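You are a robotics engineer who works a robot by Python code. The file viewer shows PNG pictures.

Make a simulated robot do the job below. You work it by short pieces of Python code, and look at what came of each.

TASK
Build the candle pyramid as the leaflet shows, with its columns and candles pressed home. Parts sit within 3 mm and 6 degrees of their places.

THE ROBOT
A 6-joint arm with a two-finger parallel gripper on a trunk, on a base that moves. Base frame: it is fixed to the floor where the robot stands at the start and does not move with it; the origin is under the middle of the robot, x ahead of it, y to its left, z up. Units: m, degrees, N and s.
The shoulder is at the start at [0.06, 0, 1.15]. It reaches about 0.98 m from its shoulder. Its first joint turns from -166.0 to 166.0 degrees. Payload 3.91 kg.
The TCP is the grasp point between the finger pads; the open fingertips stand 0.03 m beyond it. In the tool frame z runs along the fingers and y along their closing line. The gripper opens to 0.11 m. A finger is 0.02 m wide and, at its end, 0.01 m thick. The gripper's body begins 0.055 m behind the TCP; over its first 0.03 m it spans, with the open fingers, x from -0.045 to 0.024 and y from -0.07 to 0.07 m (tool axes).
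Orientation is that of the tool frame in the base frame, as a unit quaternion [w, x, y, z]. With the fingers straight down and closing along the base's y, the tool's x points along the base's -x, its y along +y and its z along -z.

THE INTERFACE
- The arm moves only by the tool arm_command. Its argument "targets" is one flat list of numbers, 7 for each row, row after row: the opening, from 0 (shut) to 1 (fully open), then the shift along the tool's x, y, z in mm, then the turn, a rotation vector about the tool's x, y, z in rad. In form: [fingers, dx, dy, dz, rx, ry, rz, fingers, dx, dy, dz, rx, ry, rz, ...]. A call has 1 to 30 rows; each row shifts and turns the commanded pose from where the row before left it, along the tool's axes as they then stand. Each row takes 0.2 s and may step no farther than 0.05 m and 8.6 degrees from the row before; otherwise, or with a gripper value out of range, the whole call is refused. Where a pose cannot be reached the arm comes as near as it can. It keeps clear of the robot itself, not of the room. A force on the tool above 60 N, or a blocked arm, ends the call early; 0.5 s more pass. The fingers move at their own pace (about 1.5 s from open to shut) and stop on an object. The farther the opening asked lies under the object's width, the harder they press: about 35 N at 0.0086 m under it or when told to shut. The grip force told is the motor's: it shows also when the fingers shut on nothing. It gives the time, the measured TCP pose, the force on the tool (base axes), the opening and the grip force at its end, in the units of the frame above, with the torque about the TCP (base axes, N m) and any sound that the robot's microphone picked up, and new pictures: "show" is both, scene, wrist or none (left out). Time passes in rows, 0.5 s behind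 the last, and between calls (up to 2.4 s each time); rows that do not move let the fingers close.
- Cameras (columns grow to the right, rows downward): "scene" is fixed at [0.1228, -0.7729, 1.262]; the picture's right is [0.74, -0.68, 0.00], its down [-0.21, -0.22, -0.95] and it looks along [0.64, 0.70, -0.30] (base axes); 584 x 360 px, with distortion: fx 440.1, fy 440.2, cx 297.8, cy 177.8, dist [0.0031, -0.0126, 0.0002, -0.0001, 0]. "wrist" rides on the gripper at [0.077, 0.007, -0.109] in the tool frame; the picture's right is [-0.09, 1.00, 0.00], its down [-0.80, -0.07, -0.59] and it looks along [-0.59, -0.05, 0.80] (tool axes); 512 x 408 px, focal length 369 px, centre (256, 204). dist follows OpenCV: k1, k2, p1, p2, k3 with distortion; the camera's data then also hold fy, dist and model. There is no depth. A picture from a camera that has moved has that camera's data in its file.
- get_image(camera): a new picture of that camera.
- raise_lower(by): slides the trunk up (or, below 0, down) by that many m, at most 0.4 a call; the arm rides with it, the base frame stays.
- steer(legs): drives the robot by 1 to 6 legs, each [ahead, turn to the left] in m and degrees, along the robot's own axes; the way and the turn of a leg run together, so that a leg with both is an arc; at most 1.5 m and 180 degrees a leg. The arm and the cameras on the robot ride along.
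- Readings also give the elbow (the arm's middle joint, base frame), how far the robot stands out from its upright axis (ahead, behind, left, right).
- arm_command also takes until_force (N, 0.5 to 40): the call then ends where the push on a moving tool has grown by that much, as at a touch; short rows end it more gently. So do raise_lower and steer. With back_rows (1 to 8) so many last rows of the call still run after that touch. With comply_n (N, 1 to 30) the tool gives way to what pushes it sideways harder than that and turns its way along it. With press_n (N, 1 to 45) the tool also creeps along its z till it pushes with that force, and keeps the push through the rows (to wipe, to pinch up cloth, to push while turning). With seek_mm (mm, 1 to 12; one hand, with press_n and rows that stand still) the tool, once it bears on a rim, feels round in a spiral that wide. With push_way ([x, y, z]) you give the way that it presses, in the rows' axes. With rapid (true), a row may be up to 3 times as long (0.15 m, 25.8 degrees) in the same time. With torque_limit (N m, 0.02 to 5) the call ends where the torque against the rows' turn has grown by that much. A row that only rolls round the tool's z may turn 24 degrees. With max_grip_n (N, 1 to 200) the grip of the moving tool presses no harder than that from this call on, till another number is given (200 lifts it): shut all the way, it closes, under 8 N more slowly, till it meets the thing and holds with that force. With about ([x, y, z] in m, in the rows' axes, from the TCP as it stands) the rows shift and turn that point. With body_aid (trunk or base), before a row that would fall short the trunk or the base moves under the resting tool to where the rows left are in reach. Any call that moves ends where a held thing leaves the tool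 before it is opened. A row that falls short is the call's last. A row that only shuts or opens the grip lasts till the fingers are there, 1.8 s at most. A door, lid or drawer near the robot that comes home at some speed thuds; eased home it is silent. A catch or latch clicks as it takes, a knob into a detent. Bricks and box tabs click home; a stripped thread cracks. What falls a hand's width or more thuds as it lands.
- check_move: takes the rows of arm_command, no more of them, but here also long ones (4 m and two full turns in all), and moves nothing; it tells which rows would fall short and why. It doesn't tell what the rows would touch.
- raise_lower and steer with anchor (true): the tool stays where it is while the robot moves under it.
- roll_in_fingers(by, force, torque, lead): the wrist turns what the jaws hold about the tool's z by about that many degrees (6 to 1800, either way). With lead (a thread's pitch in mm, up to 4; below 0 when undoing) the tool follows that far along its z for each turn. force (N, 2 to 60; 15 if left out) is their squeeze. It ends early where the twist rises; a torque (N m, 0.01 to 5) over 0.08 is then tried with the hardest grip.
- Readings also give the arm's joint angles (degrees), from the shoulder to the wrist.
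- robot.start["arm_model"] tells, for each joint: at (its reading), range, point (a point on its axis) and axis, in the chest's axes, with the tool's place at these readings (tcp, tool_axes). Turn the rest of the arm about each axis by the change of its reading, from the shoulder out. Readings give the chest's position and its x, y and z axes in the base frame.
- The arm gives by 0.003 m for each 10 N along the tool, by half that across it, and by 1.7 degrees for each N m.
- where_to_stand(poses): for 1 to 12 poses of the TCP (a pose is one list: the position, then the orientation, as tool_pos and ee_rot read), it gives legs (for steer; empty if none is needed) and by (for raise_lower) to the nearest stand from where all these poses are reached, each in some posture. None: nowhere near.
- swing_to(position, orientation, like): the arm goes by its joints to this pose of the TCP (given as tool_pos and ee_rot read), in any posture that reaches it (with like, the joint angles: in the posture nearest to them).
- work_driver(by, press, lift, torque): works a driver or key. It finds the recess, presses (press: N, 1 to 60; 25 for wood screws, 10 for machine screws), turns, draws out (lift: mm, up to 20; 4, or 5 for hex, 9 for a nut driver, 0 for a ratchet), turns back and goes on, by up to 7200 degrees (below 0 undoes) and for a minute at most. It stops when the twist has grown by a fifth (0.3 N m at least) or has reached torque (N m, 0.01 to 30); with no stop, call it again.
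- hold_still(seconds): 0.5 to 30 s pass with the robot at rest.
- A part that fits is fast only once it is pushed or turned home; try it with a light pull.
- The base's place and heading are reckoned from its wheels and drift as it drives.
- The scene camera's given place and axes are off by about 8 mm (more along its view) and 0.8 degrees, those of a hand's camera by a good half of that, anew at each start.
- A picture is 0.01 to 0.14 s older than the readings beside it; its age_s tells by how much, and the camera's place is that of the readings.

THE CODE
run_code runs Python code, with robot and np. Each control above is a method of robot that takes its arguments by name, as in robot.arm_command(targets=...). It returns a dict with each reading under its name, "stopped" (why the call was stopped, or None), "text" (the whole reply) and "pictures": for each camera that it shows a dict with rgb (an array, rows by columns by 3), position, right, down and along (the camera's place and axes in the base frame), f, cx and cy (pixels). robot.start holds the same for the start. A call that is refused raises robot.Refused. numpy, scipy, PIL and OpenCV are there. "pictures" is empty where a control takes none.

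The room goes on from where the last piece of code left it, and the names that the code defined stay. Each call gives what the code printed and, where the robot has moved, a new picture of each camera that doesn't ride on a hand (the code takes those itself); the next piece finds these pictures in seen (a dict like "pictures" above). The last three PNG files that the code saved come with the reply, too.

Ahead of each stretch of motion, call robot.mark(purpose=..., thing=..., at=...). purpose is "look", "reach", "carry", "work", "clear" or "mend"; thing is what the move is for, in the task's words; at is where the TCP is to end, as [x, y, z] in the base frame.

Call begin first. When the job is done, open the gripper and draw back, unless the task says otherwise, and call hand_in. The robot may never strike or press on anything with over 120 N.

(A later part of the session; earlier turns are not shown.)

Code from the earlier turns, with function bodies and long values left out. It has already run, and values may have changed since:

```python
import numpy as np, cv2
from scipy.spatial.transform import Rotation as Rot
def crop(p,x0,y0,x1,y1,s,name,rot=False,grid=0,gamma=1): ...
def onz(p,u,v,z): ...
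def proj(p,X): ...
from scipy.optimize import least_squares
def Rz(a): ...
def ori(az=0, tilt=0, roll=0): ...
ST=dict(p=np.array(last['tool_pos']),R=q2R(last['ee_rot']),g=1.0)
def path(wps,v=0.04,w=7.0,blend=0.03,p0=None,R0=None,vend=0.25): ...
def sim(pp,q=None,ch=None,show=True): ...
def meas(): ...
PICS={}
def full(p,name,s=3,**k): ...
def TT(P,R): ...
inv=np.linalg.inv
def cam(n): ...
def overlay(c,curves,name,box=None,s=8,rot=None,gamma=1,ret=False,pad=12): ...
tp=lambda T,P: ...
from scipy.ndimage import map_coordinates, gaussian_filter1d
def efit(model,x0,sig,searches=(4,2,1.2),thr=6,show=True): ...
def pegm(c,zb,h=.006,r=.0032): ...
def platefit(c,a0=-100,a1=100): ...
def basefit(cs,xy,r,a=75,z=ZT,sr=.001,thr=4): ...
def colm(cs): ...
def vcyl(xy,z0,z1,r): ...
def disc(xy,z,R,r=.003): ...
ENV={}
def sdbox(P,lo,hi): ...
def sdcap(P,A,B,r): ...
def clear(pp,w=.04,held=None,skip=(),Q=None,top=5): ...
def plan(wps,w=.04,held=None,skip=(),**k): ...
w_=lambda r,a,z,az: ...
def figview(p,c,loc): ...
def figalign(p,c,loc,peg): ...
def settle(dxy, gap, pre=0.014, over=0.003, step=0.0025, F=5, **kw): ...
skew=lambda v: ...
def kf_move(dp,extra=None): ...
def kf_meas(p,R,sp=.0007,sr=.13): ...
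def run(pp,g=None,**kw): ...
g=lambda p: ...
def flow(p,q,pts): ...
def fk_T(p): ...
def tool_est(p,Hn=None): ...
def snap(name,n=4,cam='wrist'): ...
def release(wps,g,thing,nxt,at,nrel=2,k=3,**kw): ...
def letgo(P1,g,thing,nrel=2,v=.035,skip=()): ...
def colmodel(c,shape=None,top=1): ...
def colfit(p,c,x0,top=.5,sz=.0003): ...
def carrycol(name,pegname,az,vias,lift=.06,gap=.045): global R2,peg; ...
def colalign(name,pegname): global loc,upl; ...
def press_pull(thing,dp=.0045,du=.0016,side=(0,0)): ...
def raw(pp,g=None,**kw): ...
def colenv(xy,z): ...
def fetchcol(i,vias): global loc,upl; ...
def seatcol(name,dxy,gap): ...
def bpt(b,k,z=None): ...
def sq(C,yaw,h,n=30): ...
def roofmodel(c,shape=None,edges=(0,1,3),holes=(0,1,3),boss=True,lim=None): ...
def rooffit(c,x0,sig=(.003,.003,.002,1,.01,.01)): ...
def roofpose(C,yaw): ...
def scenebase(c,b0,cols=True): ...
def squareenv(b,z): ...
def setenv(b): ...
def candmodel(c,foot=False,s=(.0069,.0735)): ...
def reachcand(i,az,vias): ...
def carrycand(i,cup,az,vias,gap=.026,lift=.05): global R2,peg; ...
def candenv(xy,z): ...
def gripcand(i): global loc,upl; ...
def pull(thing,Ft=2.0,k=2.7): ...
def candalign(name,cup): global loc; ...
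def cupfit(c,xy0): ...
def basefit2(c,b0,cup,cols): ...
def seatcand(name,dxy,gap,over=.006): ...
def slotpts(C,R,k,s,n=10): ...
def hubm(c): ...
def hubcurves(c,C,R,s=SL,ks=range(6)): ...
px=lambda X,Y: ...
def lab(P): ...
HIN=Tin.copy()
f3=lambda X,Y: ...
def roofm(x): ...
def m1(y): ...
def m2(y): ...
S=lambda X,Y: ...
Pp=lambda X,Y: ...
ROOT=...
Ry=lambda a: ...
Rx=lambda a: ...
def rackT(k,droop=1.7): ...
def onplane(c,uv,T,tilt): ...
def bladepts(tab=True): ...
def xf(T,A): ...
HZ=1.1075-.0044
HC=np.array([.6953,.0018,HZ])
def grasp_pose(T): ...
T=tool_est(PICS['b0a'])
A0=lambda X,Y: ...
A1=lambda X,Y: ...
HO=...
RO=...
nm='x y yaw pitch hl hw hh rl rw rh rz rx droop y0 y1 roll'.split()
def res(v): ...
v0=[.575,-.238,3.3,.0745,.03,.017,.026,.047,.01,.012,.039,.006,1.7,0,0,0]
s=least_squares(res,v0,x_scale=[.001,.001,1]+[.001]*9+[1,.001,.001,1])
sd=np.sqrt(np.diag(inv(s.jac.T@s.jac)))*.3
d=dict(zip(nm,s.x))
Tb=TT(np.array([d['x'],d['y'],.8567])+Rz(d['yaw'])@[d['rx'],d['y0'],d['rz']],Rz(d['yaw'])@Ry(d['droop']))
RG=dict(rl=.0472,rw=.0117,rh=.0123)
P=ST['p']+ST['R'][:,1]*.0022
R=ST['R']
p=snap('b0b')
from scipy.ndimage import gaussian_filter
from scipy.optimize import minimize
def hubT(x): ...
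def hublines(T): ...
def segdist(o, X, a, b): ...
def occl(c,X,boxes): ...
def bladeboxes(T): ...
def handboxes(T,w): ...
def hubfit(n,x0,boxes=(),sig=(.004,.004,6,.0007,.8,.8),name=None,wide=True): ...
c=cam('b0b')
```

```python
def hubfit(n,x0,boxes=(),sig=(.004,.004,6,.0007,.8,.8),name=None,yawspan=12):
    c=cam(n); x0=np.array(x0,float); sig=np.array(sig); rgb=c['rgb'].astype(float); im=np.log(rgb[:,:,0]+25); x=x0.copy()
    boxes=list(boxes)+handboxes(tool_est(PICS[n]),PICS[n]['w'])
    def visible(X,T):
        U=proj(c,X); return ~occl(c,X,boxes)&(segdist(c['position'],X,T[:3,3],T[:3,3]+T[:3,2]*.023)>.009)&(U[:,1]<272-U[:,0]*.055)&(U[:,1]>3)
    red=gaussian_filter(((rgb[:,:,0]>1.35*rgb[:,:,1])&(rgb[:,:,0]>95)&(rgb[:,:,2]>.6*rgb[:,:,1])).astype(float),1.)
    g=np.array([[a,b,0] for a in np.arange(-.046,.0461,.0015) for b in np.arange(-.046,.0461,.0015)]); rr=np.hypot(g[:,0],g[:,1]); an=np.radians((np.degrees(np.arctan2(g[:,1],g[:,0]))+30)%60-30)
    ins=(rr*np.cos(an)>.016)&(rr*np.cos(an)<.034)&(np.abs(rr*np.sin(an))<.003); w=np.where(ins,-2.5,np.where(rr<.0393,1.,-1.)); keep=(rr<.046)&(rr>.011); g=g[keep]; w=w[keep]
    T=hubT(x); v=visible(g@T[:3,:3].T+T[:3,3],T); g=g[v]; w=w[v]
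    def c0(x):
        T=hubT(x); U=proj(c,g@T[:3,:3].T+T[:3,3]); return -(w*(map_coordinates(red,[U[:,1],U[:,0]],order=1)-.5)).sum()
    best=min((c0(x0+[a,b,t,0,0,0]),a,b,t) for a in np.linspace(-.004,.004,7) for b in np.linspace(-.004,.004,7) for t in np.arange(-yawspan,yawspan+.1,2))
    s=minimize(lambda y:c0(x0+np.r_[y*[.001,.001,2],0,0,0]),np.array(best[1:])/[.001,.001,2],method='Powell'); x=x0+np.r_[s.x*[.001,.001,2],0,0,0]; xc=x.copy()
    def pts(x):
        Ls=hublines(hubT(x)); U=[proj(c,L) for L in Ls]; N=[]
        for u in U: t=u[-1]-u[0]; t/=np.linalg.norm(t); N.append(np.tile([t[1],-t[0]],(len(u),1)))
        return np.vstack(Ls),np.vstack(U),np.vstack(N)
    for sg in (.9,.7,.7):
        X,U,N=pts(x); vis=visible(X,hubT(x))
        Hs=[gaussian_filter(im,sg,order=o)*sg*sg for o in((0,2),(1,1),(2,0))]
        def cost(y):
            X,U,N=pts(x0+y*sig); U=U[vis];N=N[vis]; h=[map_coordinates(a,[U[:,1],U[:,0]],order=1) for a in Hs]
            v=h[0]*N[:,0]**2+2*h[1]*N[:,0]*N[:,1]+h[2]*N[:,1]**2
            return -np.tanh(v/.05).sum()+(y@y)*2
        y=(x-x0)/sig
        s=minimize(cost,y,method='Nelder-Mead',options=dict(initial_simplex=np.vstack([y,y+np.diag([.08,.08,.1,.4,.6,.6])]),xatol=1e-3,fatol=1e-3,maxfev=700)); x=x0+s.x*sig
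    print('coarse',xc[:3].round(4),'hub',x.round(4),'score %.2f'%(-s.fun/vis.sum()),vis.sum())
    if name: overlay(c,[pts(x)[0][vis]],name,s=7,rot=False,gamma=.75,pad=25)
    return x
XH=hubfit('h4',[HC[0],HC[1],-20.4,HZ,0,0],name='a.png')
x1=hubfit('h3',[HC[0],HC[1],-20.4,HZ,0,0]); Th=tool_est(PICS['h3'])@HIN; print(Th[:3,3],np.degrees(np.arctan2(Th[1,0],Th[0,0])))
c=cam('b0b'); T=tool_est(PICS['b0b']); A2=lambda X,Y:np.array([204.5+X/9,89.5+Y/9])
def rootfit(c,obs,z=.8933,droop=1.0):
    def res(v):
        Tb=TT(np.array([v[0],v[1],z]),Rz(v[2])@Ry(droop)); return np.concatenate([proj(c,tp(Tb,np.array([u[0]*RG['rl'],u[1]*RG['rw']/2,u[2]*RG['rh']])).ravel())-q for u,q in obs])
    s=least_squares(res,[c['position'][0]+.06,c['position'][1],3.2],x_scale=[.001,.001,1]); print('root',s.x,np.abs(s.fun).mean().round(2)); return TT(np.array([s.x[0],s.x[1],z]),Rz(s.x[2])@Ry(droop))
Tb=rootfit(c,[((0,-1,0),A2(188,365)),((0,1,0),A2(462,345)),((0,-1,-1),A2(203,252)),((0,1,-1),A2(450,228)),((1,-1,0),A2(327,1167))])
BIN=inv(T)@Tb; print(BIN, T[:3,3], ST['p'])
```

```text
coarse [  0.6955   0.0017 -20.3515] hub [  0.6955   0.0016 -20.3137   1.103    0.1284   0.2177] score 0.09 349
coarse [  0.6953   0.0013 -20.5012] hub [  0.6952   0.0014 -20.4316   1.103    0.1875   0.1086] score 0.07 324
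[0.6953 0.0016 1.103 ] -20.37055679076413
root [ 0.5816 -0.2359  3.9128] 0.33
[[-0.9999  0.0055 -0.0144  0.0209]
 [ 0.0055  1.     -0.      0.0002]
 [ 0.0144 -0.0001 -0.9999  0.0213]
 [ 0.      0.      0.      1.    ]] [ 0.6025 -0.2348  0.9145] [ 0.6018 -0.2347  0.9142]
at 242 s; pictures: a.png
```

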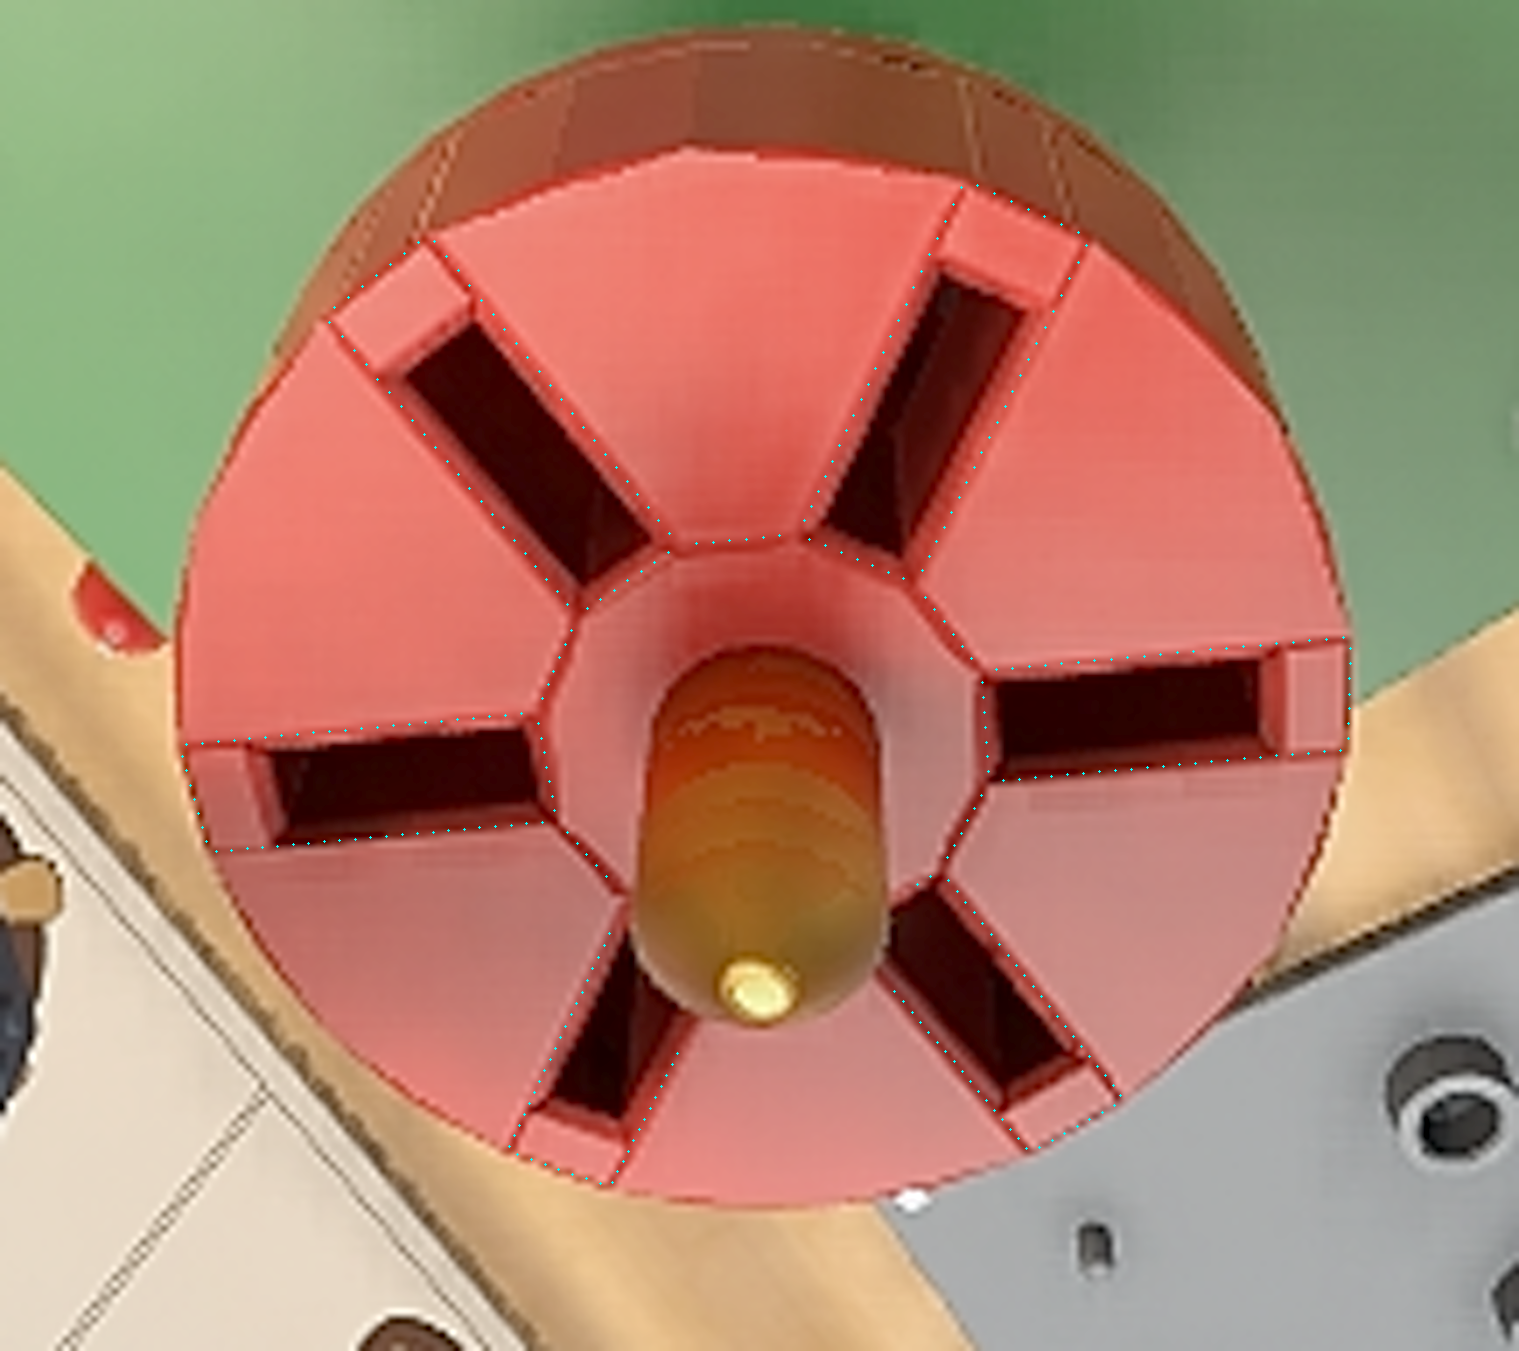

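```python
DROOP=1.2
def inhand(x,z,y=0.0): return TT(np.array([x,y,z]),np.diag([-1.,1,-1])@Ry(DROOP-.15))
BIN=inhand(.0209,.0213,.0001)
RIN=.0164; ZR=.0128; TABL=.0235
def slotT(xh_,k,up=0): return hubT(xh_)@TT(Rz(60*k)@[RIN,0,ZR+up],Rz(60*k))
def heldblade(Bi):
    q=lambda *a:tp(Bi,np.array(a,float)).ravel(); c30=np.cos(np.radians(30))
    o=[(q(.003,0,-.012),q(.003,0,-.033),.003),(q(.014,0,-.012),q(.014,0,-.033),.003),(q(.005,0,-.006),q(.043,0,-.006),.007)]
    for sg in(1,-1): o+=[(q(.045,sg*.006*c30,-.005+sg*.003),q(.114,sg*.0245*c30,-.005+sg*.0123),.0025),(q(.114,sg*.0245*c30,-.005+sg*.0123),q(.134,sg*.008*c30,-.005+sg*.004),.0035)]
    return o
def azof(R): return np.degrees(np.arctan2(-R[1,0],-R[0,0]))
def carry_plan(key,k,Bi,xh_,gap=.008,zc=1.195,mid=None,w=8.2,v=.043):
    Tg=slotT(xh_,k,TABL+gap)@inv(Bi); Pg,Rg=Tg[:3,3],Tg[:3,:3]; P0,R0=ST['p'].copy(),ST['R'].copy()
    rv=Rot.from_matrix(Rg@R0.T).as_rotvec(); Ri=lambda t:Rot.from_rotvec(rv*t).as_matrix()@R0
    d=Pg[:2]-P0[:2]; D=np.linalg.norm(d); u=d/D
    if mid is None: mid=[(np.r_[P0[:2]+u*.02,1.06],.3),(np.r_[Pg[:2]-u*.15,zc],.72),(np.r_[Pg[:2],zc],1.)]
    wps=[(P0+[0,0,.05],R0)]+[(np.array(p_),Ri(t)) for p_,t in mid]+[(Pg,Rg)]
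    pp=path(wps,v=v,w=w,blend=.025); Q=sim(pp)
    clear(pp[2:],.011,heldblade(Bi),('bl_'+key,'ho_'+key),Q[2:],top=7)
    return pp,Pg,Rg
pp,Pg,Rg=carry_plan('n0',-1,BIN,XH)
print(np.array([np.r_[a[0],azof(a[1])] for a in pp]).round(4))
```

```text
n 15 maxerr 0.0000 max step [ 5.  4.  3.  0.  5. 12.] 
 min [  4.   6. 109.  -1.  20. -37.] max [ 34.  35. 125.  -0.  62.  77.] end [  4.  12. 110.  -1.  59.  77.] min|q5| 20
clearance mm: [('held1', 'hub', np.float64(8.6), 12), ('held0', 'finial', np.float64(8.7), 12), ('held2', 'finial', np.float64(11.8), 12), ('tip', 'finial', np.float64(23.2), 12), ('held0', 'hub', np.float64(33.4), 10), ('finger', 'finial', np.float64(33.9), 12), ('held5', 'hub', np.float64(41.2), 12)]
[[  0.6018  -0.2347   0.9308   3.4576]
 [  0.6022  -0.2337   0.9621   2.1605]
 [  0.6046  -0.2291   0.9941  -4.3769]
 [  0.6074  -0.2235   1.0242 -12.2717]
 [  0.6104  -0.2174   1.0543 -20.1664]
 [  0.6151  -0.2081   1.0845 -28.0611]
 [  0.6204  -0.1974   1.1148 -35.9557]
 [  0.6258  -0.1867   1.1451 -43.8504]
 [  0.6312  -0.176    1.1754 -51.7452]
 [  0.6417  -0.155    1.1938 -59.0834]
 [  0.6597  -0.119    1.195  -65.613 ]
 [  0.6783  -0.082    1.195  -72.0874]
 [  0.6957  -0.0472   1.1925 -78.1675]
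 [  0.7018  -0.0349   1.1793 -80.3104]
 [  0.7018  -0.0349   1.1689 -80.3104]]
at 242 s; pictures: none, as the robot has not moved
```

```python
robot.mark(purpose='carry',thing='blade',at=(Pg-[0,0,TABL+.008]).tolist())
r=run(pp,0); del ENV['bl_n0']
p=snap('b0c'); full(p,'a.png'); s=snap('s_b0c',8,'scene'); crop(s,215,65,335,155,11,'b.png')
```

```text
t 245.7 pos [ 0.7012 -0.0346  1.1691] err mm [-0.6  0.3  0.2] rot [ 0.17 -0.02  0.13] F [0.3, 0.4, 0.0] T [-0.02, -0.03, 0.0] w 0.0108 35.0 q [  4.2  11.3 110.   -0.9  58.7  76.6] stop None
   joints allow a turn about the tool's z of: [90.0, -250.0]
at 246 s; pictures: scene, a.png, b.png
```

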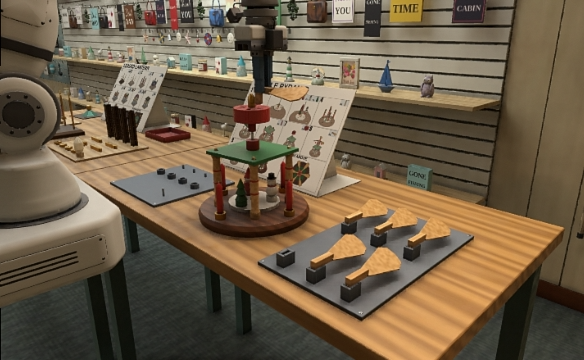

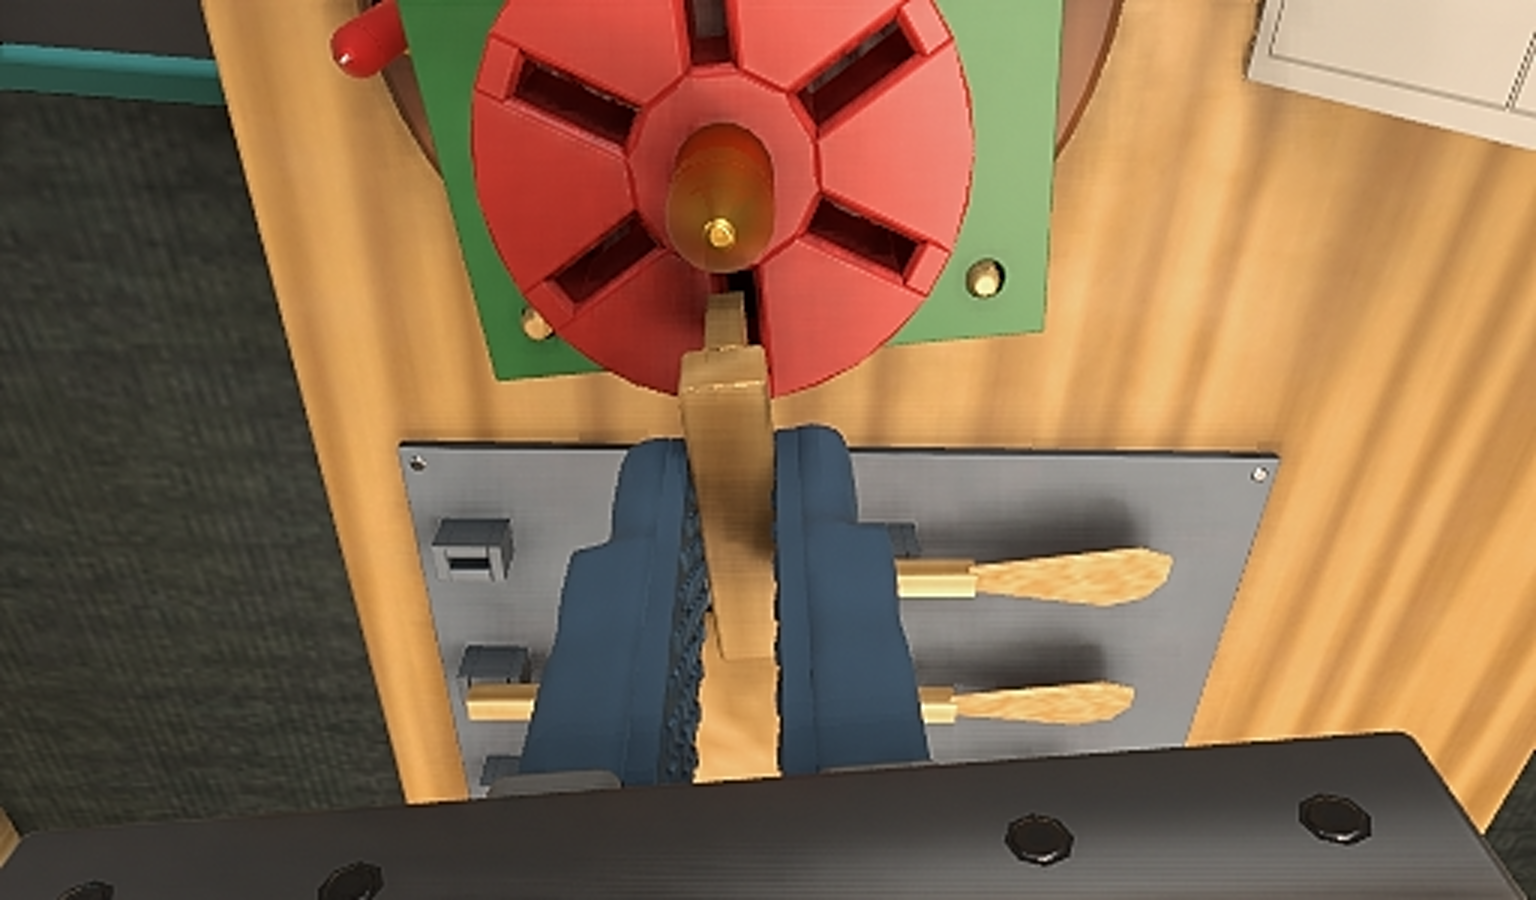

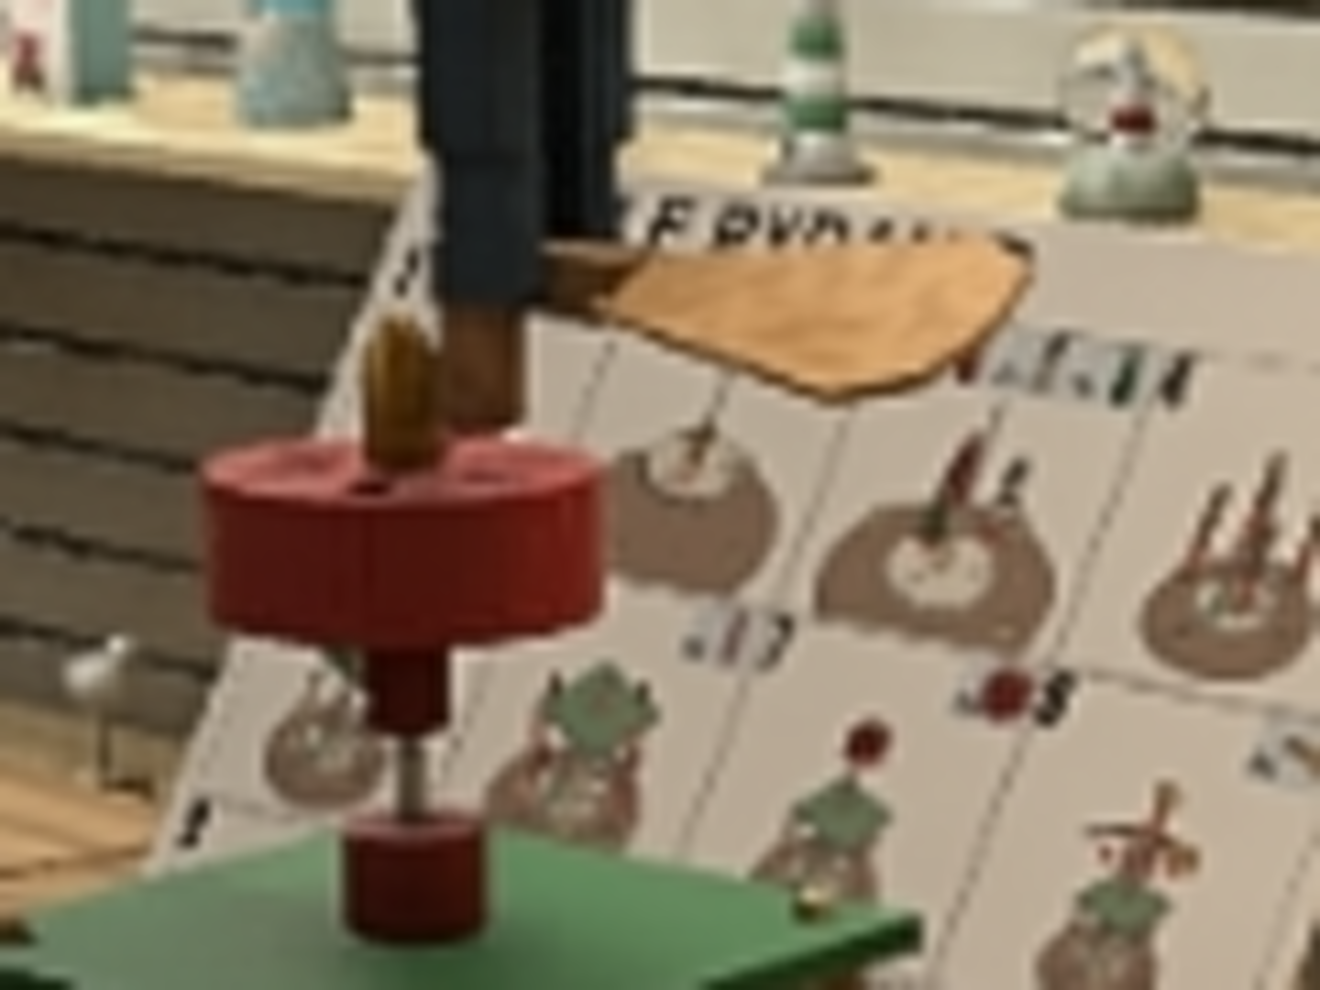

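```python
c=cam('b0c'); T=tool_est(PICS['b0c']); Tb=T@BIN
x=hubfit('b0c',XH,bladeboxes(Tb),name='a.png')
def bl_curves(Tb):
    L=lambda a,b,n=10:tp(Tb,np.linspace(a,b,n)); w=RG['rw']/2; t=.0025
    return [L([0,-w,0],[0,w,0]),L([0,-w,-.0123],[0,w,-.0123]),L([0,-w,0],[.047,-w,0],20),L([0,w,0],[.047,w,0],20),L([0,-t,-.0123],[0,-t,-.0358]),L([0,t,-.0123],[0,t,-.0358]),L([0,-t,-.0358],[0,t,-.0358],5),L([.047,-w,0],[.047,w,0])]
overlay(c,bl_curves(Tb),'b.png',box=(215,80,270,145),s=18,rot=False,gamma=.7)
Ts=slotT(x,-1); D=inv(Ts)@Tb; print(D[:3,3]*1000,Rot.from_matrix(D[:3,:3]).as_rotvec(degrees=True))
```

```text
coarse [  0.696    0.0012 -20.5964] hub [  0.6959   0.0003 -20.026    1.1022   0.3047   0.0968] score 0.03 284
[-1.7548 -0.8949 32.8342] [-0.1257  0.0226 -0.2068]
at 246 s; pictures: a.png, b.png
```

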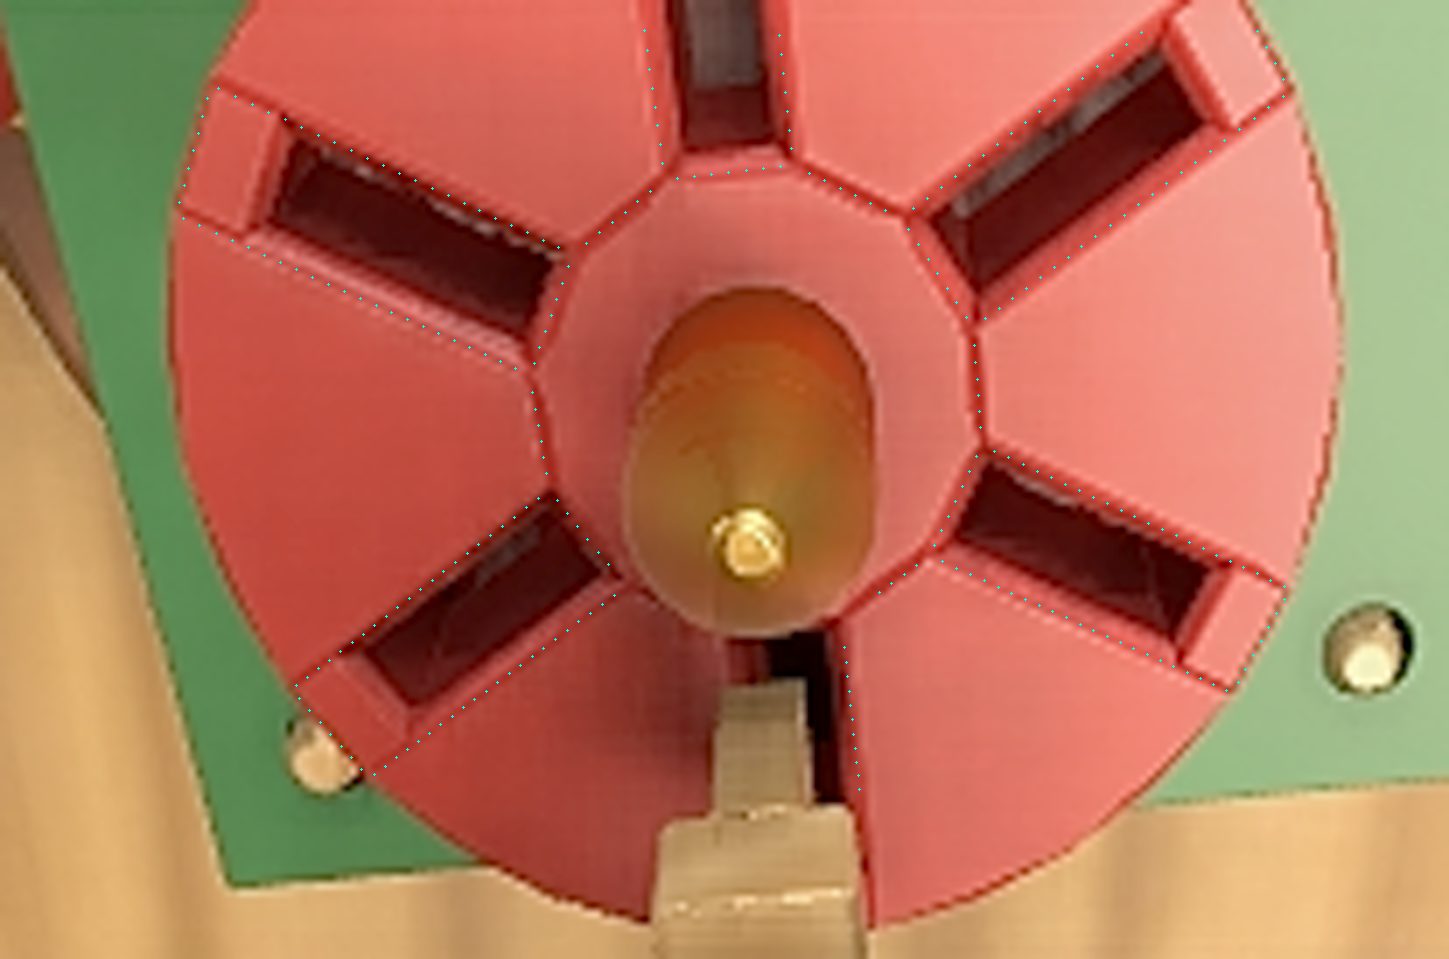

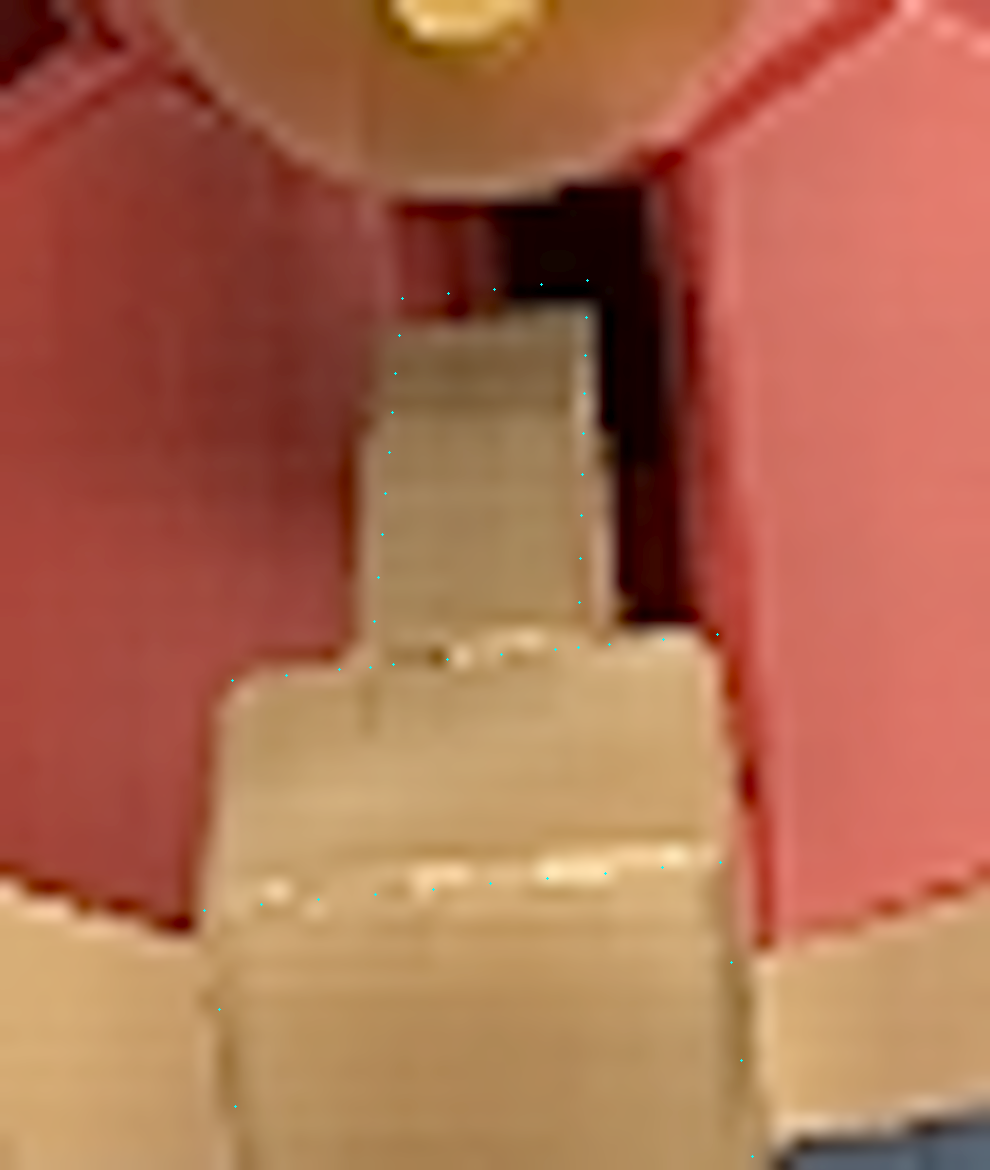

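```python
crop(c,150,0,330,135,8,'a.png',gamma=.8)
```

```text
at 246 s; pictures: a.png
```

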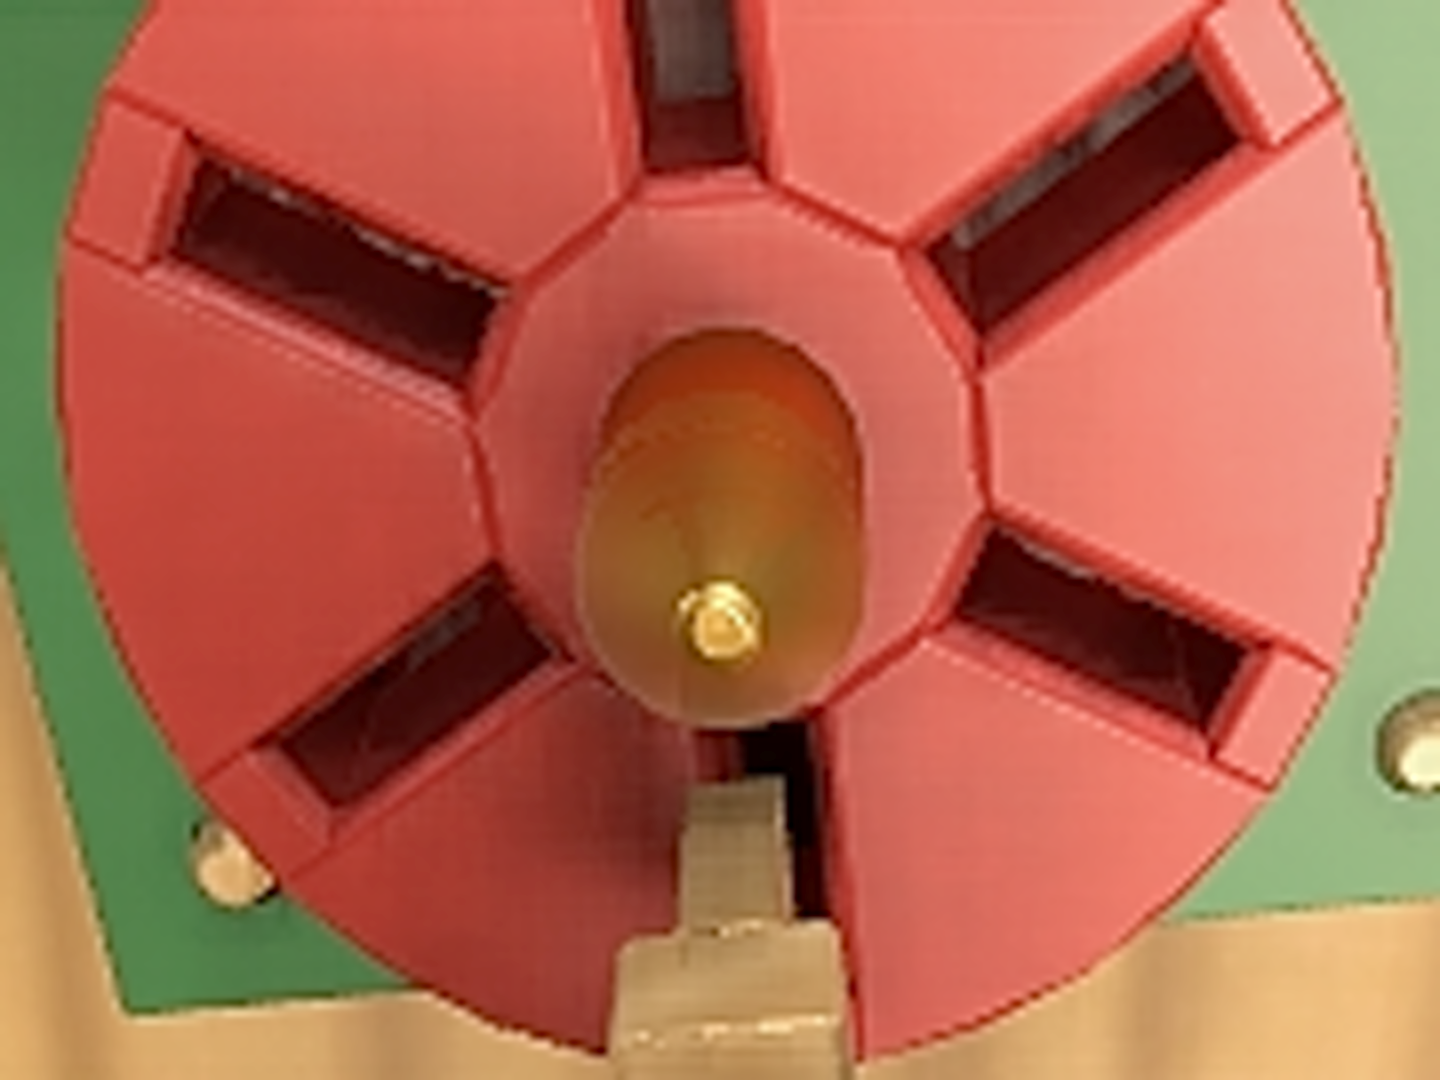

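```python
def hubpts(n,x0,pts,fz=.001):
    c=cam(n); x0=np.array(x0,float); T=hubT(x0); L=[]
    for uv in pts:
        W=onz(c,*uv,x0[3])-T[:3,3]; a=np.degrees(np.arctan2(W[1],W[0]))-x0[2]; k=int(np.round(a/60)); r=np.hypot(*W[:2])
        L.append(Rz(60*k)@[.0395 if r>.027 else .015,np.sign(a-60*k)*.0042,0])
    L=np.array(L); pts=np.array(pts)
    f=lambda x:np.r_[((proj(c,tp(hubT(x),L))-pts)/.35).ravel(),(x[3]-x0[3])/fz,(x[4:]-x0[4:])/.7]
    s=least_squares(f,x0,x_scale=[.001,.001,1,.001,1,1],loss='soft_l1'); print('hand fit',s.x.round(4),'res',np.abs(s.fun[:-3]).mean().round(2)*.35,'sd',np.sqrt(np.diag(inv(s.jac.T@s.jac))).round(4)); return s.x
K=lambda X,Y:(149.5+X/8,-.5+Y/8)
x2=hubpts('b0c',XH,[K(*a) for a in [(106,94),(66,236),(1342,100),(1338,670),(1270,793),(192,785),(280,880),(630,197),(768,183),(905,245),(977,372),(990,512),(918,638),(495,562),(472,418),(518,285)]])
for xx in (x,x2):
    D=inv(slotT(xx,-1))@Tb; print(D[:3,3]*1000,Rot.from_matrix(D[:3,:3]).as_rotvec(degrees=True))
print(T[:3,3],ST['p'],meas()[0])
```

```text
hand fit [  0.6959   0.0006 -20.4345   1.1025  -0.1142   0.4748] res 0.3675 sd [0.0001 0.0001 0.1491 0.0003 0.5308 0.5045]
[-1.7548 -0.8949 32.8342] [-0.1257  0.0226 -0.2068]
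[-1.1741 -1.2264 32.486 ] [0.3171 0.3717 0.2035]
[ 0.7011 -0.0349  1.1694] [ 0.7014 -0.0349  1.1692] [ 0.7012 -0.0346  1.1691]
at 246 s; pictures: none, as the robot has not moved
```

```python
RIN=.0165
def insert(dr,dl,Ts,depth,dyaw=0,F=3.5,over=.003):
    P=ST['p'].copy(); R=ST['R'].copy(); d=Ts[:3,0]*dr+Ts[:3,1]*dl; ax=Ts[:3,2]; R1=Rz(dyaw)@R
    zs=[.001,.003,.006,.009,.012]+list(np.arange(.016,depth+over-.001,.004))+[depth+over]
    pp=[(P+d*min(1,(i+1)/2)-ax*z,Rz(dyaw*min(1,(i+1)/2))@R) for i,z in enumerate(zs)]
    z0=meas()[0][2]; r=run(pp,until_force=F); print('went',round(z0-meas()[0][2],4),'of',depth); return r
Ts=slotT([*x2[:4],0,0],-1)
r=insert(.0014,.0011,Ts,.0325)
p=snap('b0d'); full(p,'a.png'); s=snap('s_b0d',8,'scene'); crop(s,215,65,335,155,11,'b.png')
```

```text
t 248.7 pos [ 0.7022 -0.0361  1.1353] err mm [-0.5  0.   1.6] rot [ 0.11 -0.02  0.1 ] F [-0.6, -0.5, 0.8] T [0.01, 0.04, 0.02] w 0.0108 35.2 q [  4.3  13.9 112.3  -0.9  53.8  76.5] stop stopped in row 11: the force on the tool changed by as much as was asked; the commanded pose now lies on the row's line, as far along as the tool got
   joints allow a turn about the tool's z of: [90.0, -250.0] | stopped in row 11: the force on the tool changed by as much as was asked; the commanded pose now lies on the row's line, as far along as the tool got
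went 0.0338 of 0.0325
at 249 s; pictures: scene, a.png, b.png
```

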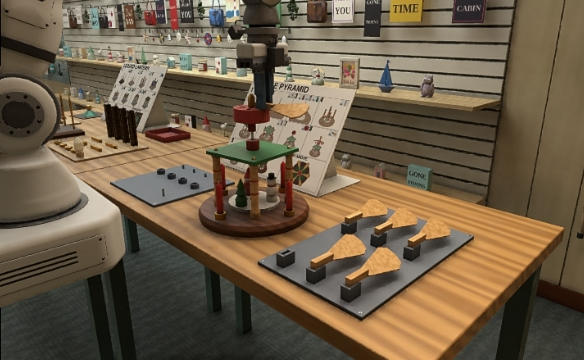

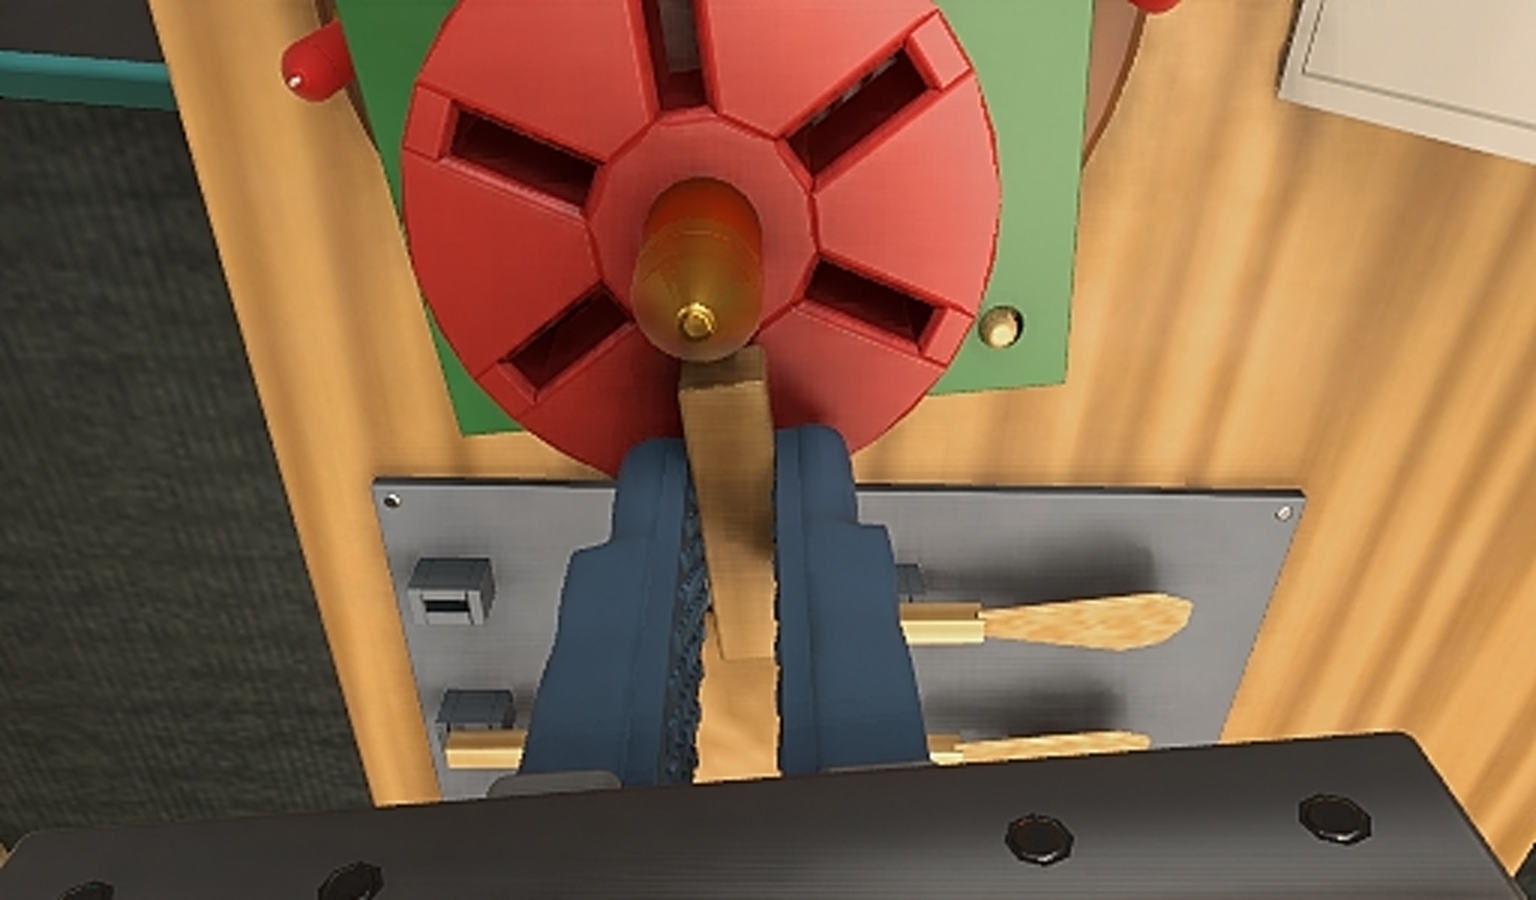

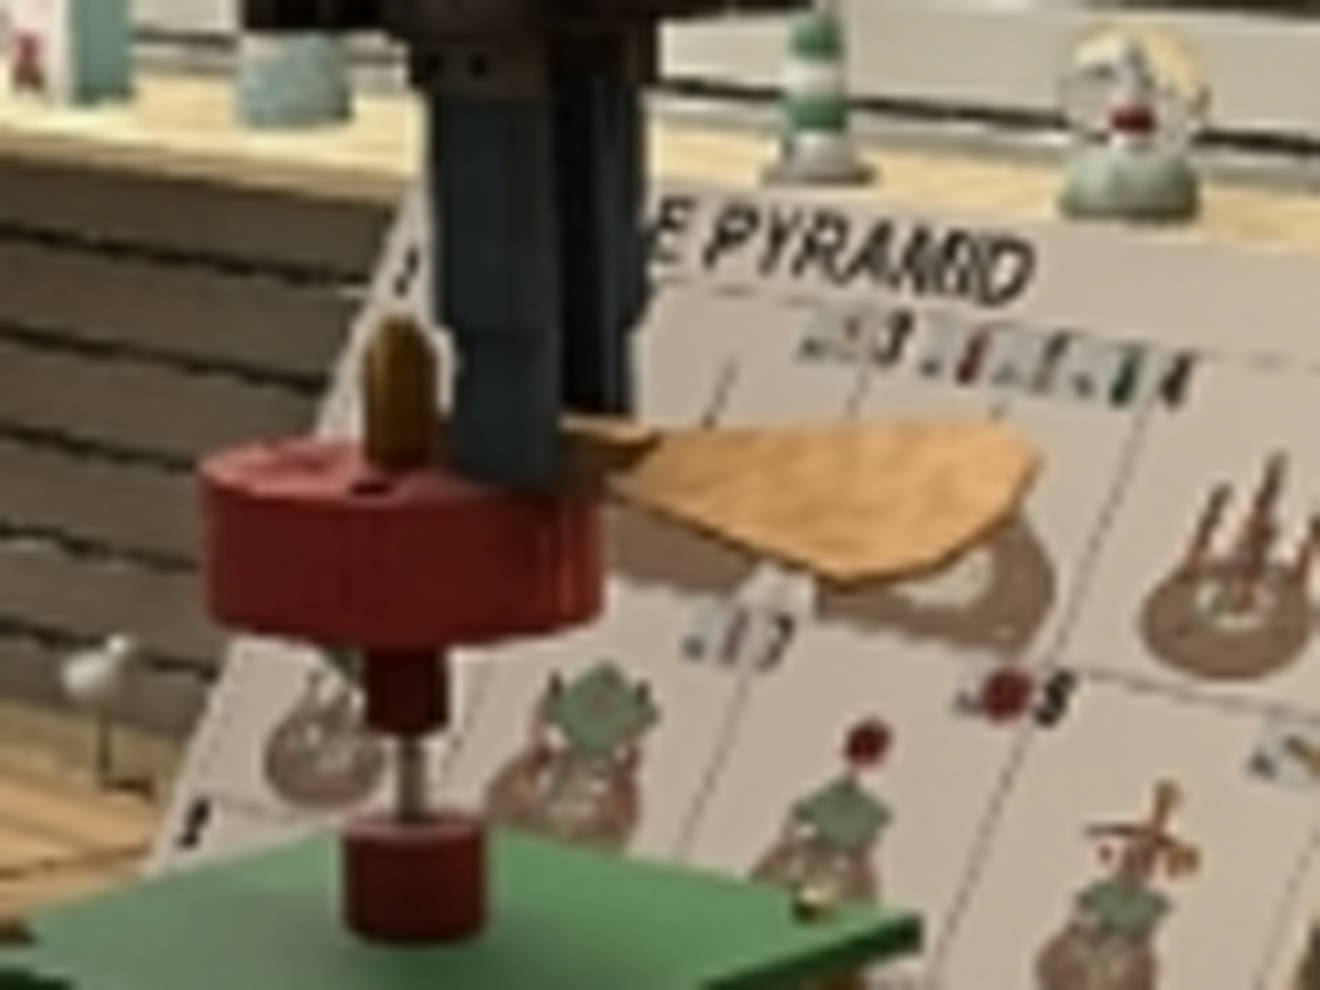

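```python
RY=3.23; ex=Rz(RY)[:2,0]; ey=Rz(RY)[:2,1]
for j in range(3):
    ROOT['n%d'%j]=np.array([.5817,-.2364])-ey*.0749*j; ROOT['f%d'%j]=ROOT['n%d'%j]+ex*.186
def rackT(k,droop=DROOP): return TT(np.r_[ROOT[k],.8933],Rz(RY)@Ry(droop))
for k in ROOT:
    if 'bl_'+k in ENV: ENV['bl_'+k]=xf(rackT(k),bladepts(False))
    ENV['ho_'+k]=xf(rackT(k,0),np.array([[x,y,z,.003] for x in np.linspace(-.004,.020,5) for y in (-.006,0,.006) for z in (-.0158,-.025,-.034)]))
def release_blade(i,k,xh_,g=.22):
    ENV['rot%d'%k]=xf(slotT(xh_,k)@TT([0,0,0],Ry(1.5)),bladepts(False))
    P0=ST['p'].copy(); R0=ST['R'].copy(); P1=P0+[0,0,.04]
    robot.mark(purpose='clear',thing='blade',at=P1.tolist())
    r=run([(P0,R0)]*2+path([(P1,R0)],v=.03,vend=.7),g)
    return snap('b%de'%i)
def reach_plan(key,g=.29,zc=1.18,w=8.2,v=.043):
    Pg=np.r_[ROOT[key]+ex*.021,.9150]; Rg=ori(RY); P0,R0=ST['p'].copy(),ST['R'].copy()
    rv=Rot.from_matrix(Rg@R0.T).as_rotvec(); Ri=lambda t:Rot.from_rotvec(rv*t).as_matrix()@R0
    d=Pg[:2]-HC[:2]; u=d/np.linalg.norm(d); M=np.r_[HC[:2]+u*.17,zc]
    L1=np.linalg.norm(M-P0); A=np.r_[Pg[:2]-u*.012,1.02]; L2=np.linalg.norm(A-M); L3=.06
    wps=[(M,Ri(L1/(L1+L2+L3))),(A,Ri((L1+L2)/(L1+L2+L3))),(Pg+[0,0,.04],Rg),(Pg,Rg)]
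    pp=path(wps,v=v,w=w,blend=.028); Q=sim(pp); clear(pp,g*.11,None,(),Q,top=6); return pp,Pg
def rackfit(n,key,name=None):
    c=cam(n); T=tool_est(PICS[n]); hl,hw,hh=.0298,.0183/2,.0238; w=RG['rw']/2
    def Tr(x): return TT(np.array([x[0],x[1],x[3]]),Rz(x[2]))
    def m(x):
        A=Tr(x); Tb=A@TT([0,0,0],Ry(DROOP)); L=lambda T,a,b,n=10:tp(T,np.linspace(a,b,n)); z0=-.0366; z1=z0+hh; x0=-.0069
        o=[L(A,[x0,-hw*.85,z0],[x0,hw*.85,z0],14),L(A,[x0,-hw*.85,z1],[x0,hw*.85,z1],14),L(A,[x0,-hw,z0+.002],[x0,-hw,z1-.002],8),L(A,[x0,hw,z0+.002],[x0,hw,z1-.002],8),
           L(Tb,[.001,-w,0],[.014,-w,0],12),L(Tb,[.001,w,-.0123],[.008,w,-.0123],6),L(Tb,[0,-w,-.011],[0,-w,-.001],5),L(Tb,[0,w,-.011],[0,w,-.001],5)]
        if PICS[n]['w']>.02: o+=[L(Tb,[.016,-w,0],[.036,-w,0],12),L(Tb,[.02,w,0],[.040,w,0],12)]
        return [(c,e) for e in o]
    x0=np.r_[ROOT[key],RY,.8933]; im=gaussian_filter(c['rgb'].astype(float),(1,1,0)); G=np.sqrt(sum(np.gradient(im[:,:,k],axis=a)**2 for k in range(3) for a in (0,1)))
    def sc(x): U=np.vstack([proj(c,e[1]) for e in m(x)]); return np.sqrt(map_coordinates(G,[U[:,1],U[:,0]],order=1)).sum()
    b=max((sc(x0+[a,b_,0,0]),a,b_) for a in np.arange(-.004,.0041,.0005) for b_ in np.arange(-.004,.0041,.0005))
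    x=efit(m,x0+[b[1],b[2],0,0],[.002,.002,.5,.0005],searches=(1.5,1.2,1),thr=2.5)
    Bi=inv(T)@Tr(x); print('root in tool mm',(Bi[:3,3]*1000).round(1),'yaw',round(np.degrees(np.arctan2(Bi[1,0],-Bi[0,0])),2))
    if name: overlay(c,[e[1] for e in m(x)],name,s=7,rot=False,gamma=.7,pad=25)
    return Bi,x
_=rackfit('b0a','n0'); _=rackfit('b0b','n0')
p=release_blade(0,-1,XH); full(p,'b.png')
pp,Pg=reach_plan('n1')
```

```text
fit [ 0.5814 -0.2364  3.6236  0.8943] sd [0.0002 0.     0.1168 0.0005] n 91 med px 0.19
root in tool mm [20.3  2.3 19.1] yaw 0.09
fit [ 0.5809 -0.236   3.5154  0.8953] sd [0.0002 0.0001 0.2526 0.0006] n 67 med px 0.19
root in tool mm [21.5  0.2 19.3] yaw -0.08
t 250.4 pos [ 0.7008 -0.0365  1.176 ] err mm [-1.9 -0.4  0.3] rot [ 0.07 -0.03  0.07] F [0.2, 0.6, -1.0] T [0.0, 0.01, 0.01] w 0.0238 0.0 q [  4.3  11.1 109.1  -0.9  59.8  76.4] stop None
   joints allow a turn about the tool's z of: [90.0, -250.0]
n 14 maxerr 0.0000 max step [ 5.  5.  2.  0.  5. 13.] 
 min [  4.   8. 109.  -1.  25. -44.] max [ 41.  39. 117.  -0.  60.  76.] end [ 41.  39. 116.  -0.  25. -44.] min|q5| 25
clearance mm: [('tip', 'ho_n1', np.float64(9.5), 13), ('tip', 'bl_n1', np.float64(10.0), 13), ('finger', 'bl_n1', np.float64(16.6), 13), ('tip', 'rot-1', np.float64(30.5), 1), ('finger', 'rot-1', np.float64(48.0), 1), ('finger', 'finial', np.float64(48.3), 0)]
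at 250 s; pictures: scene, b.png
```

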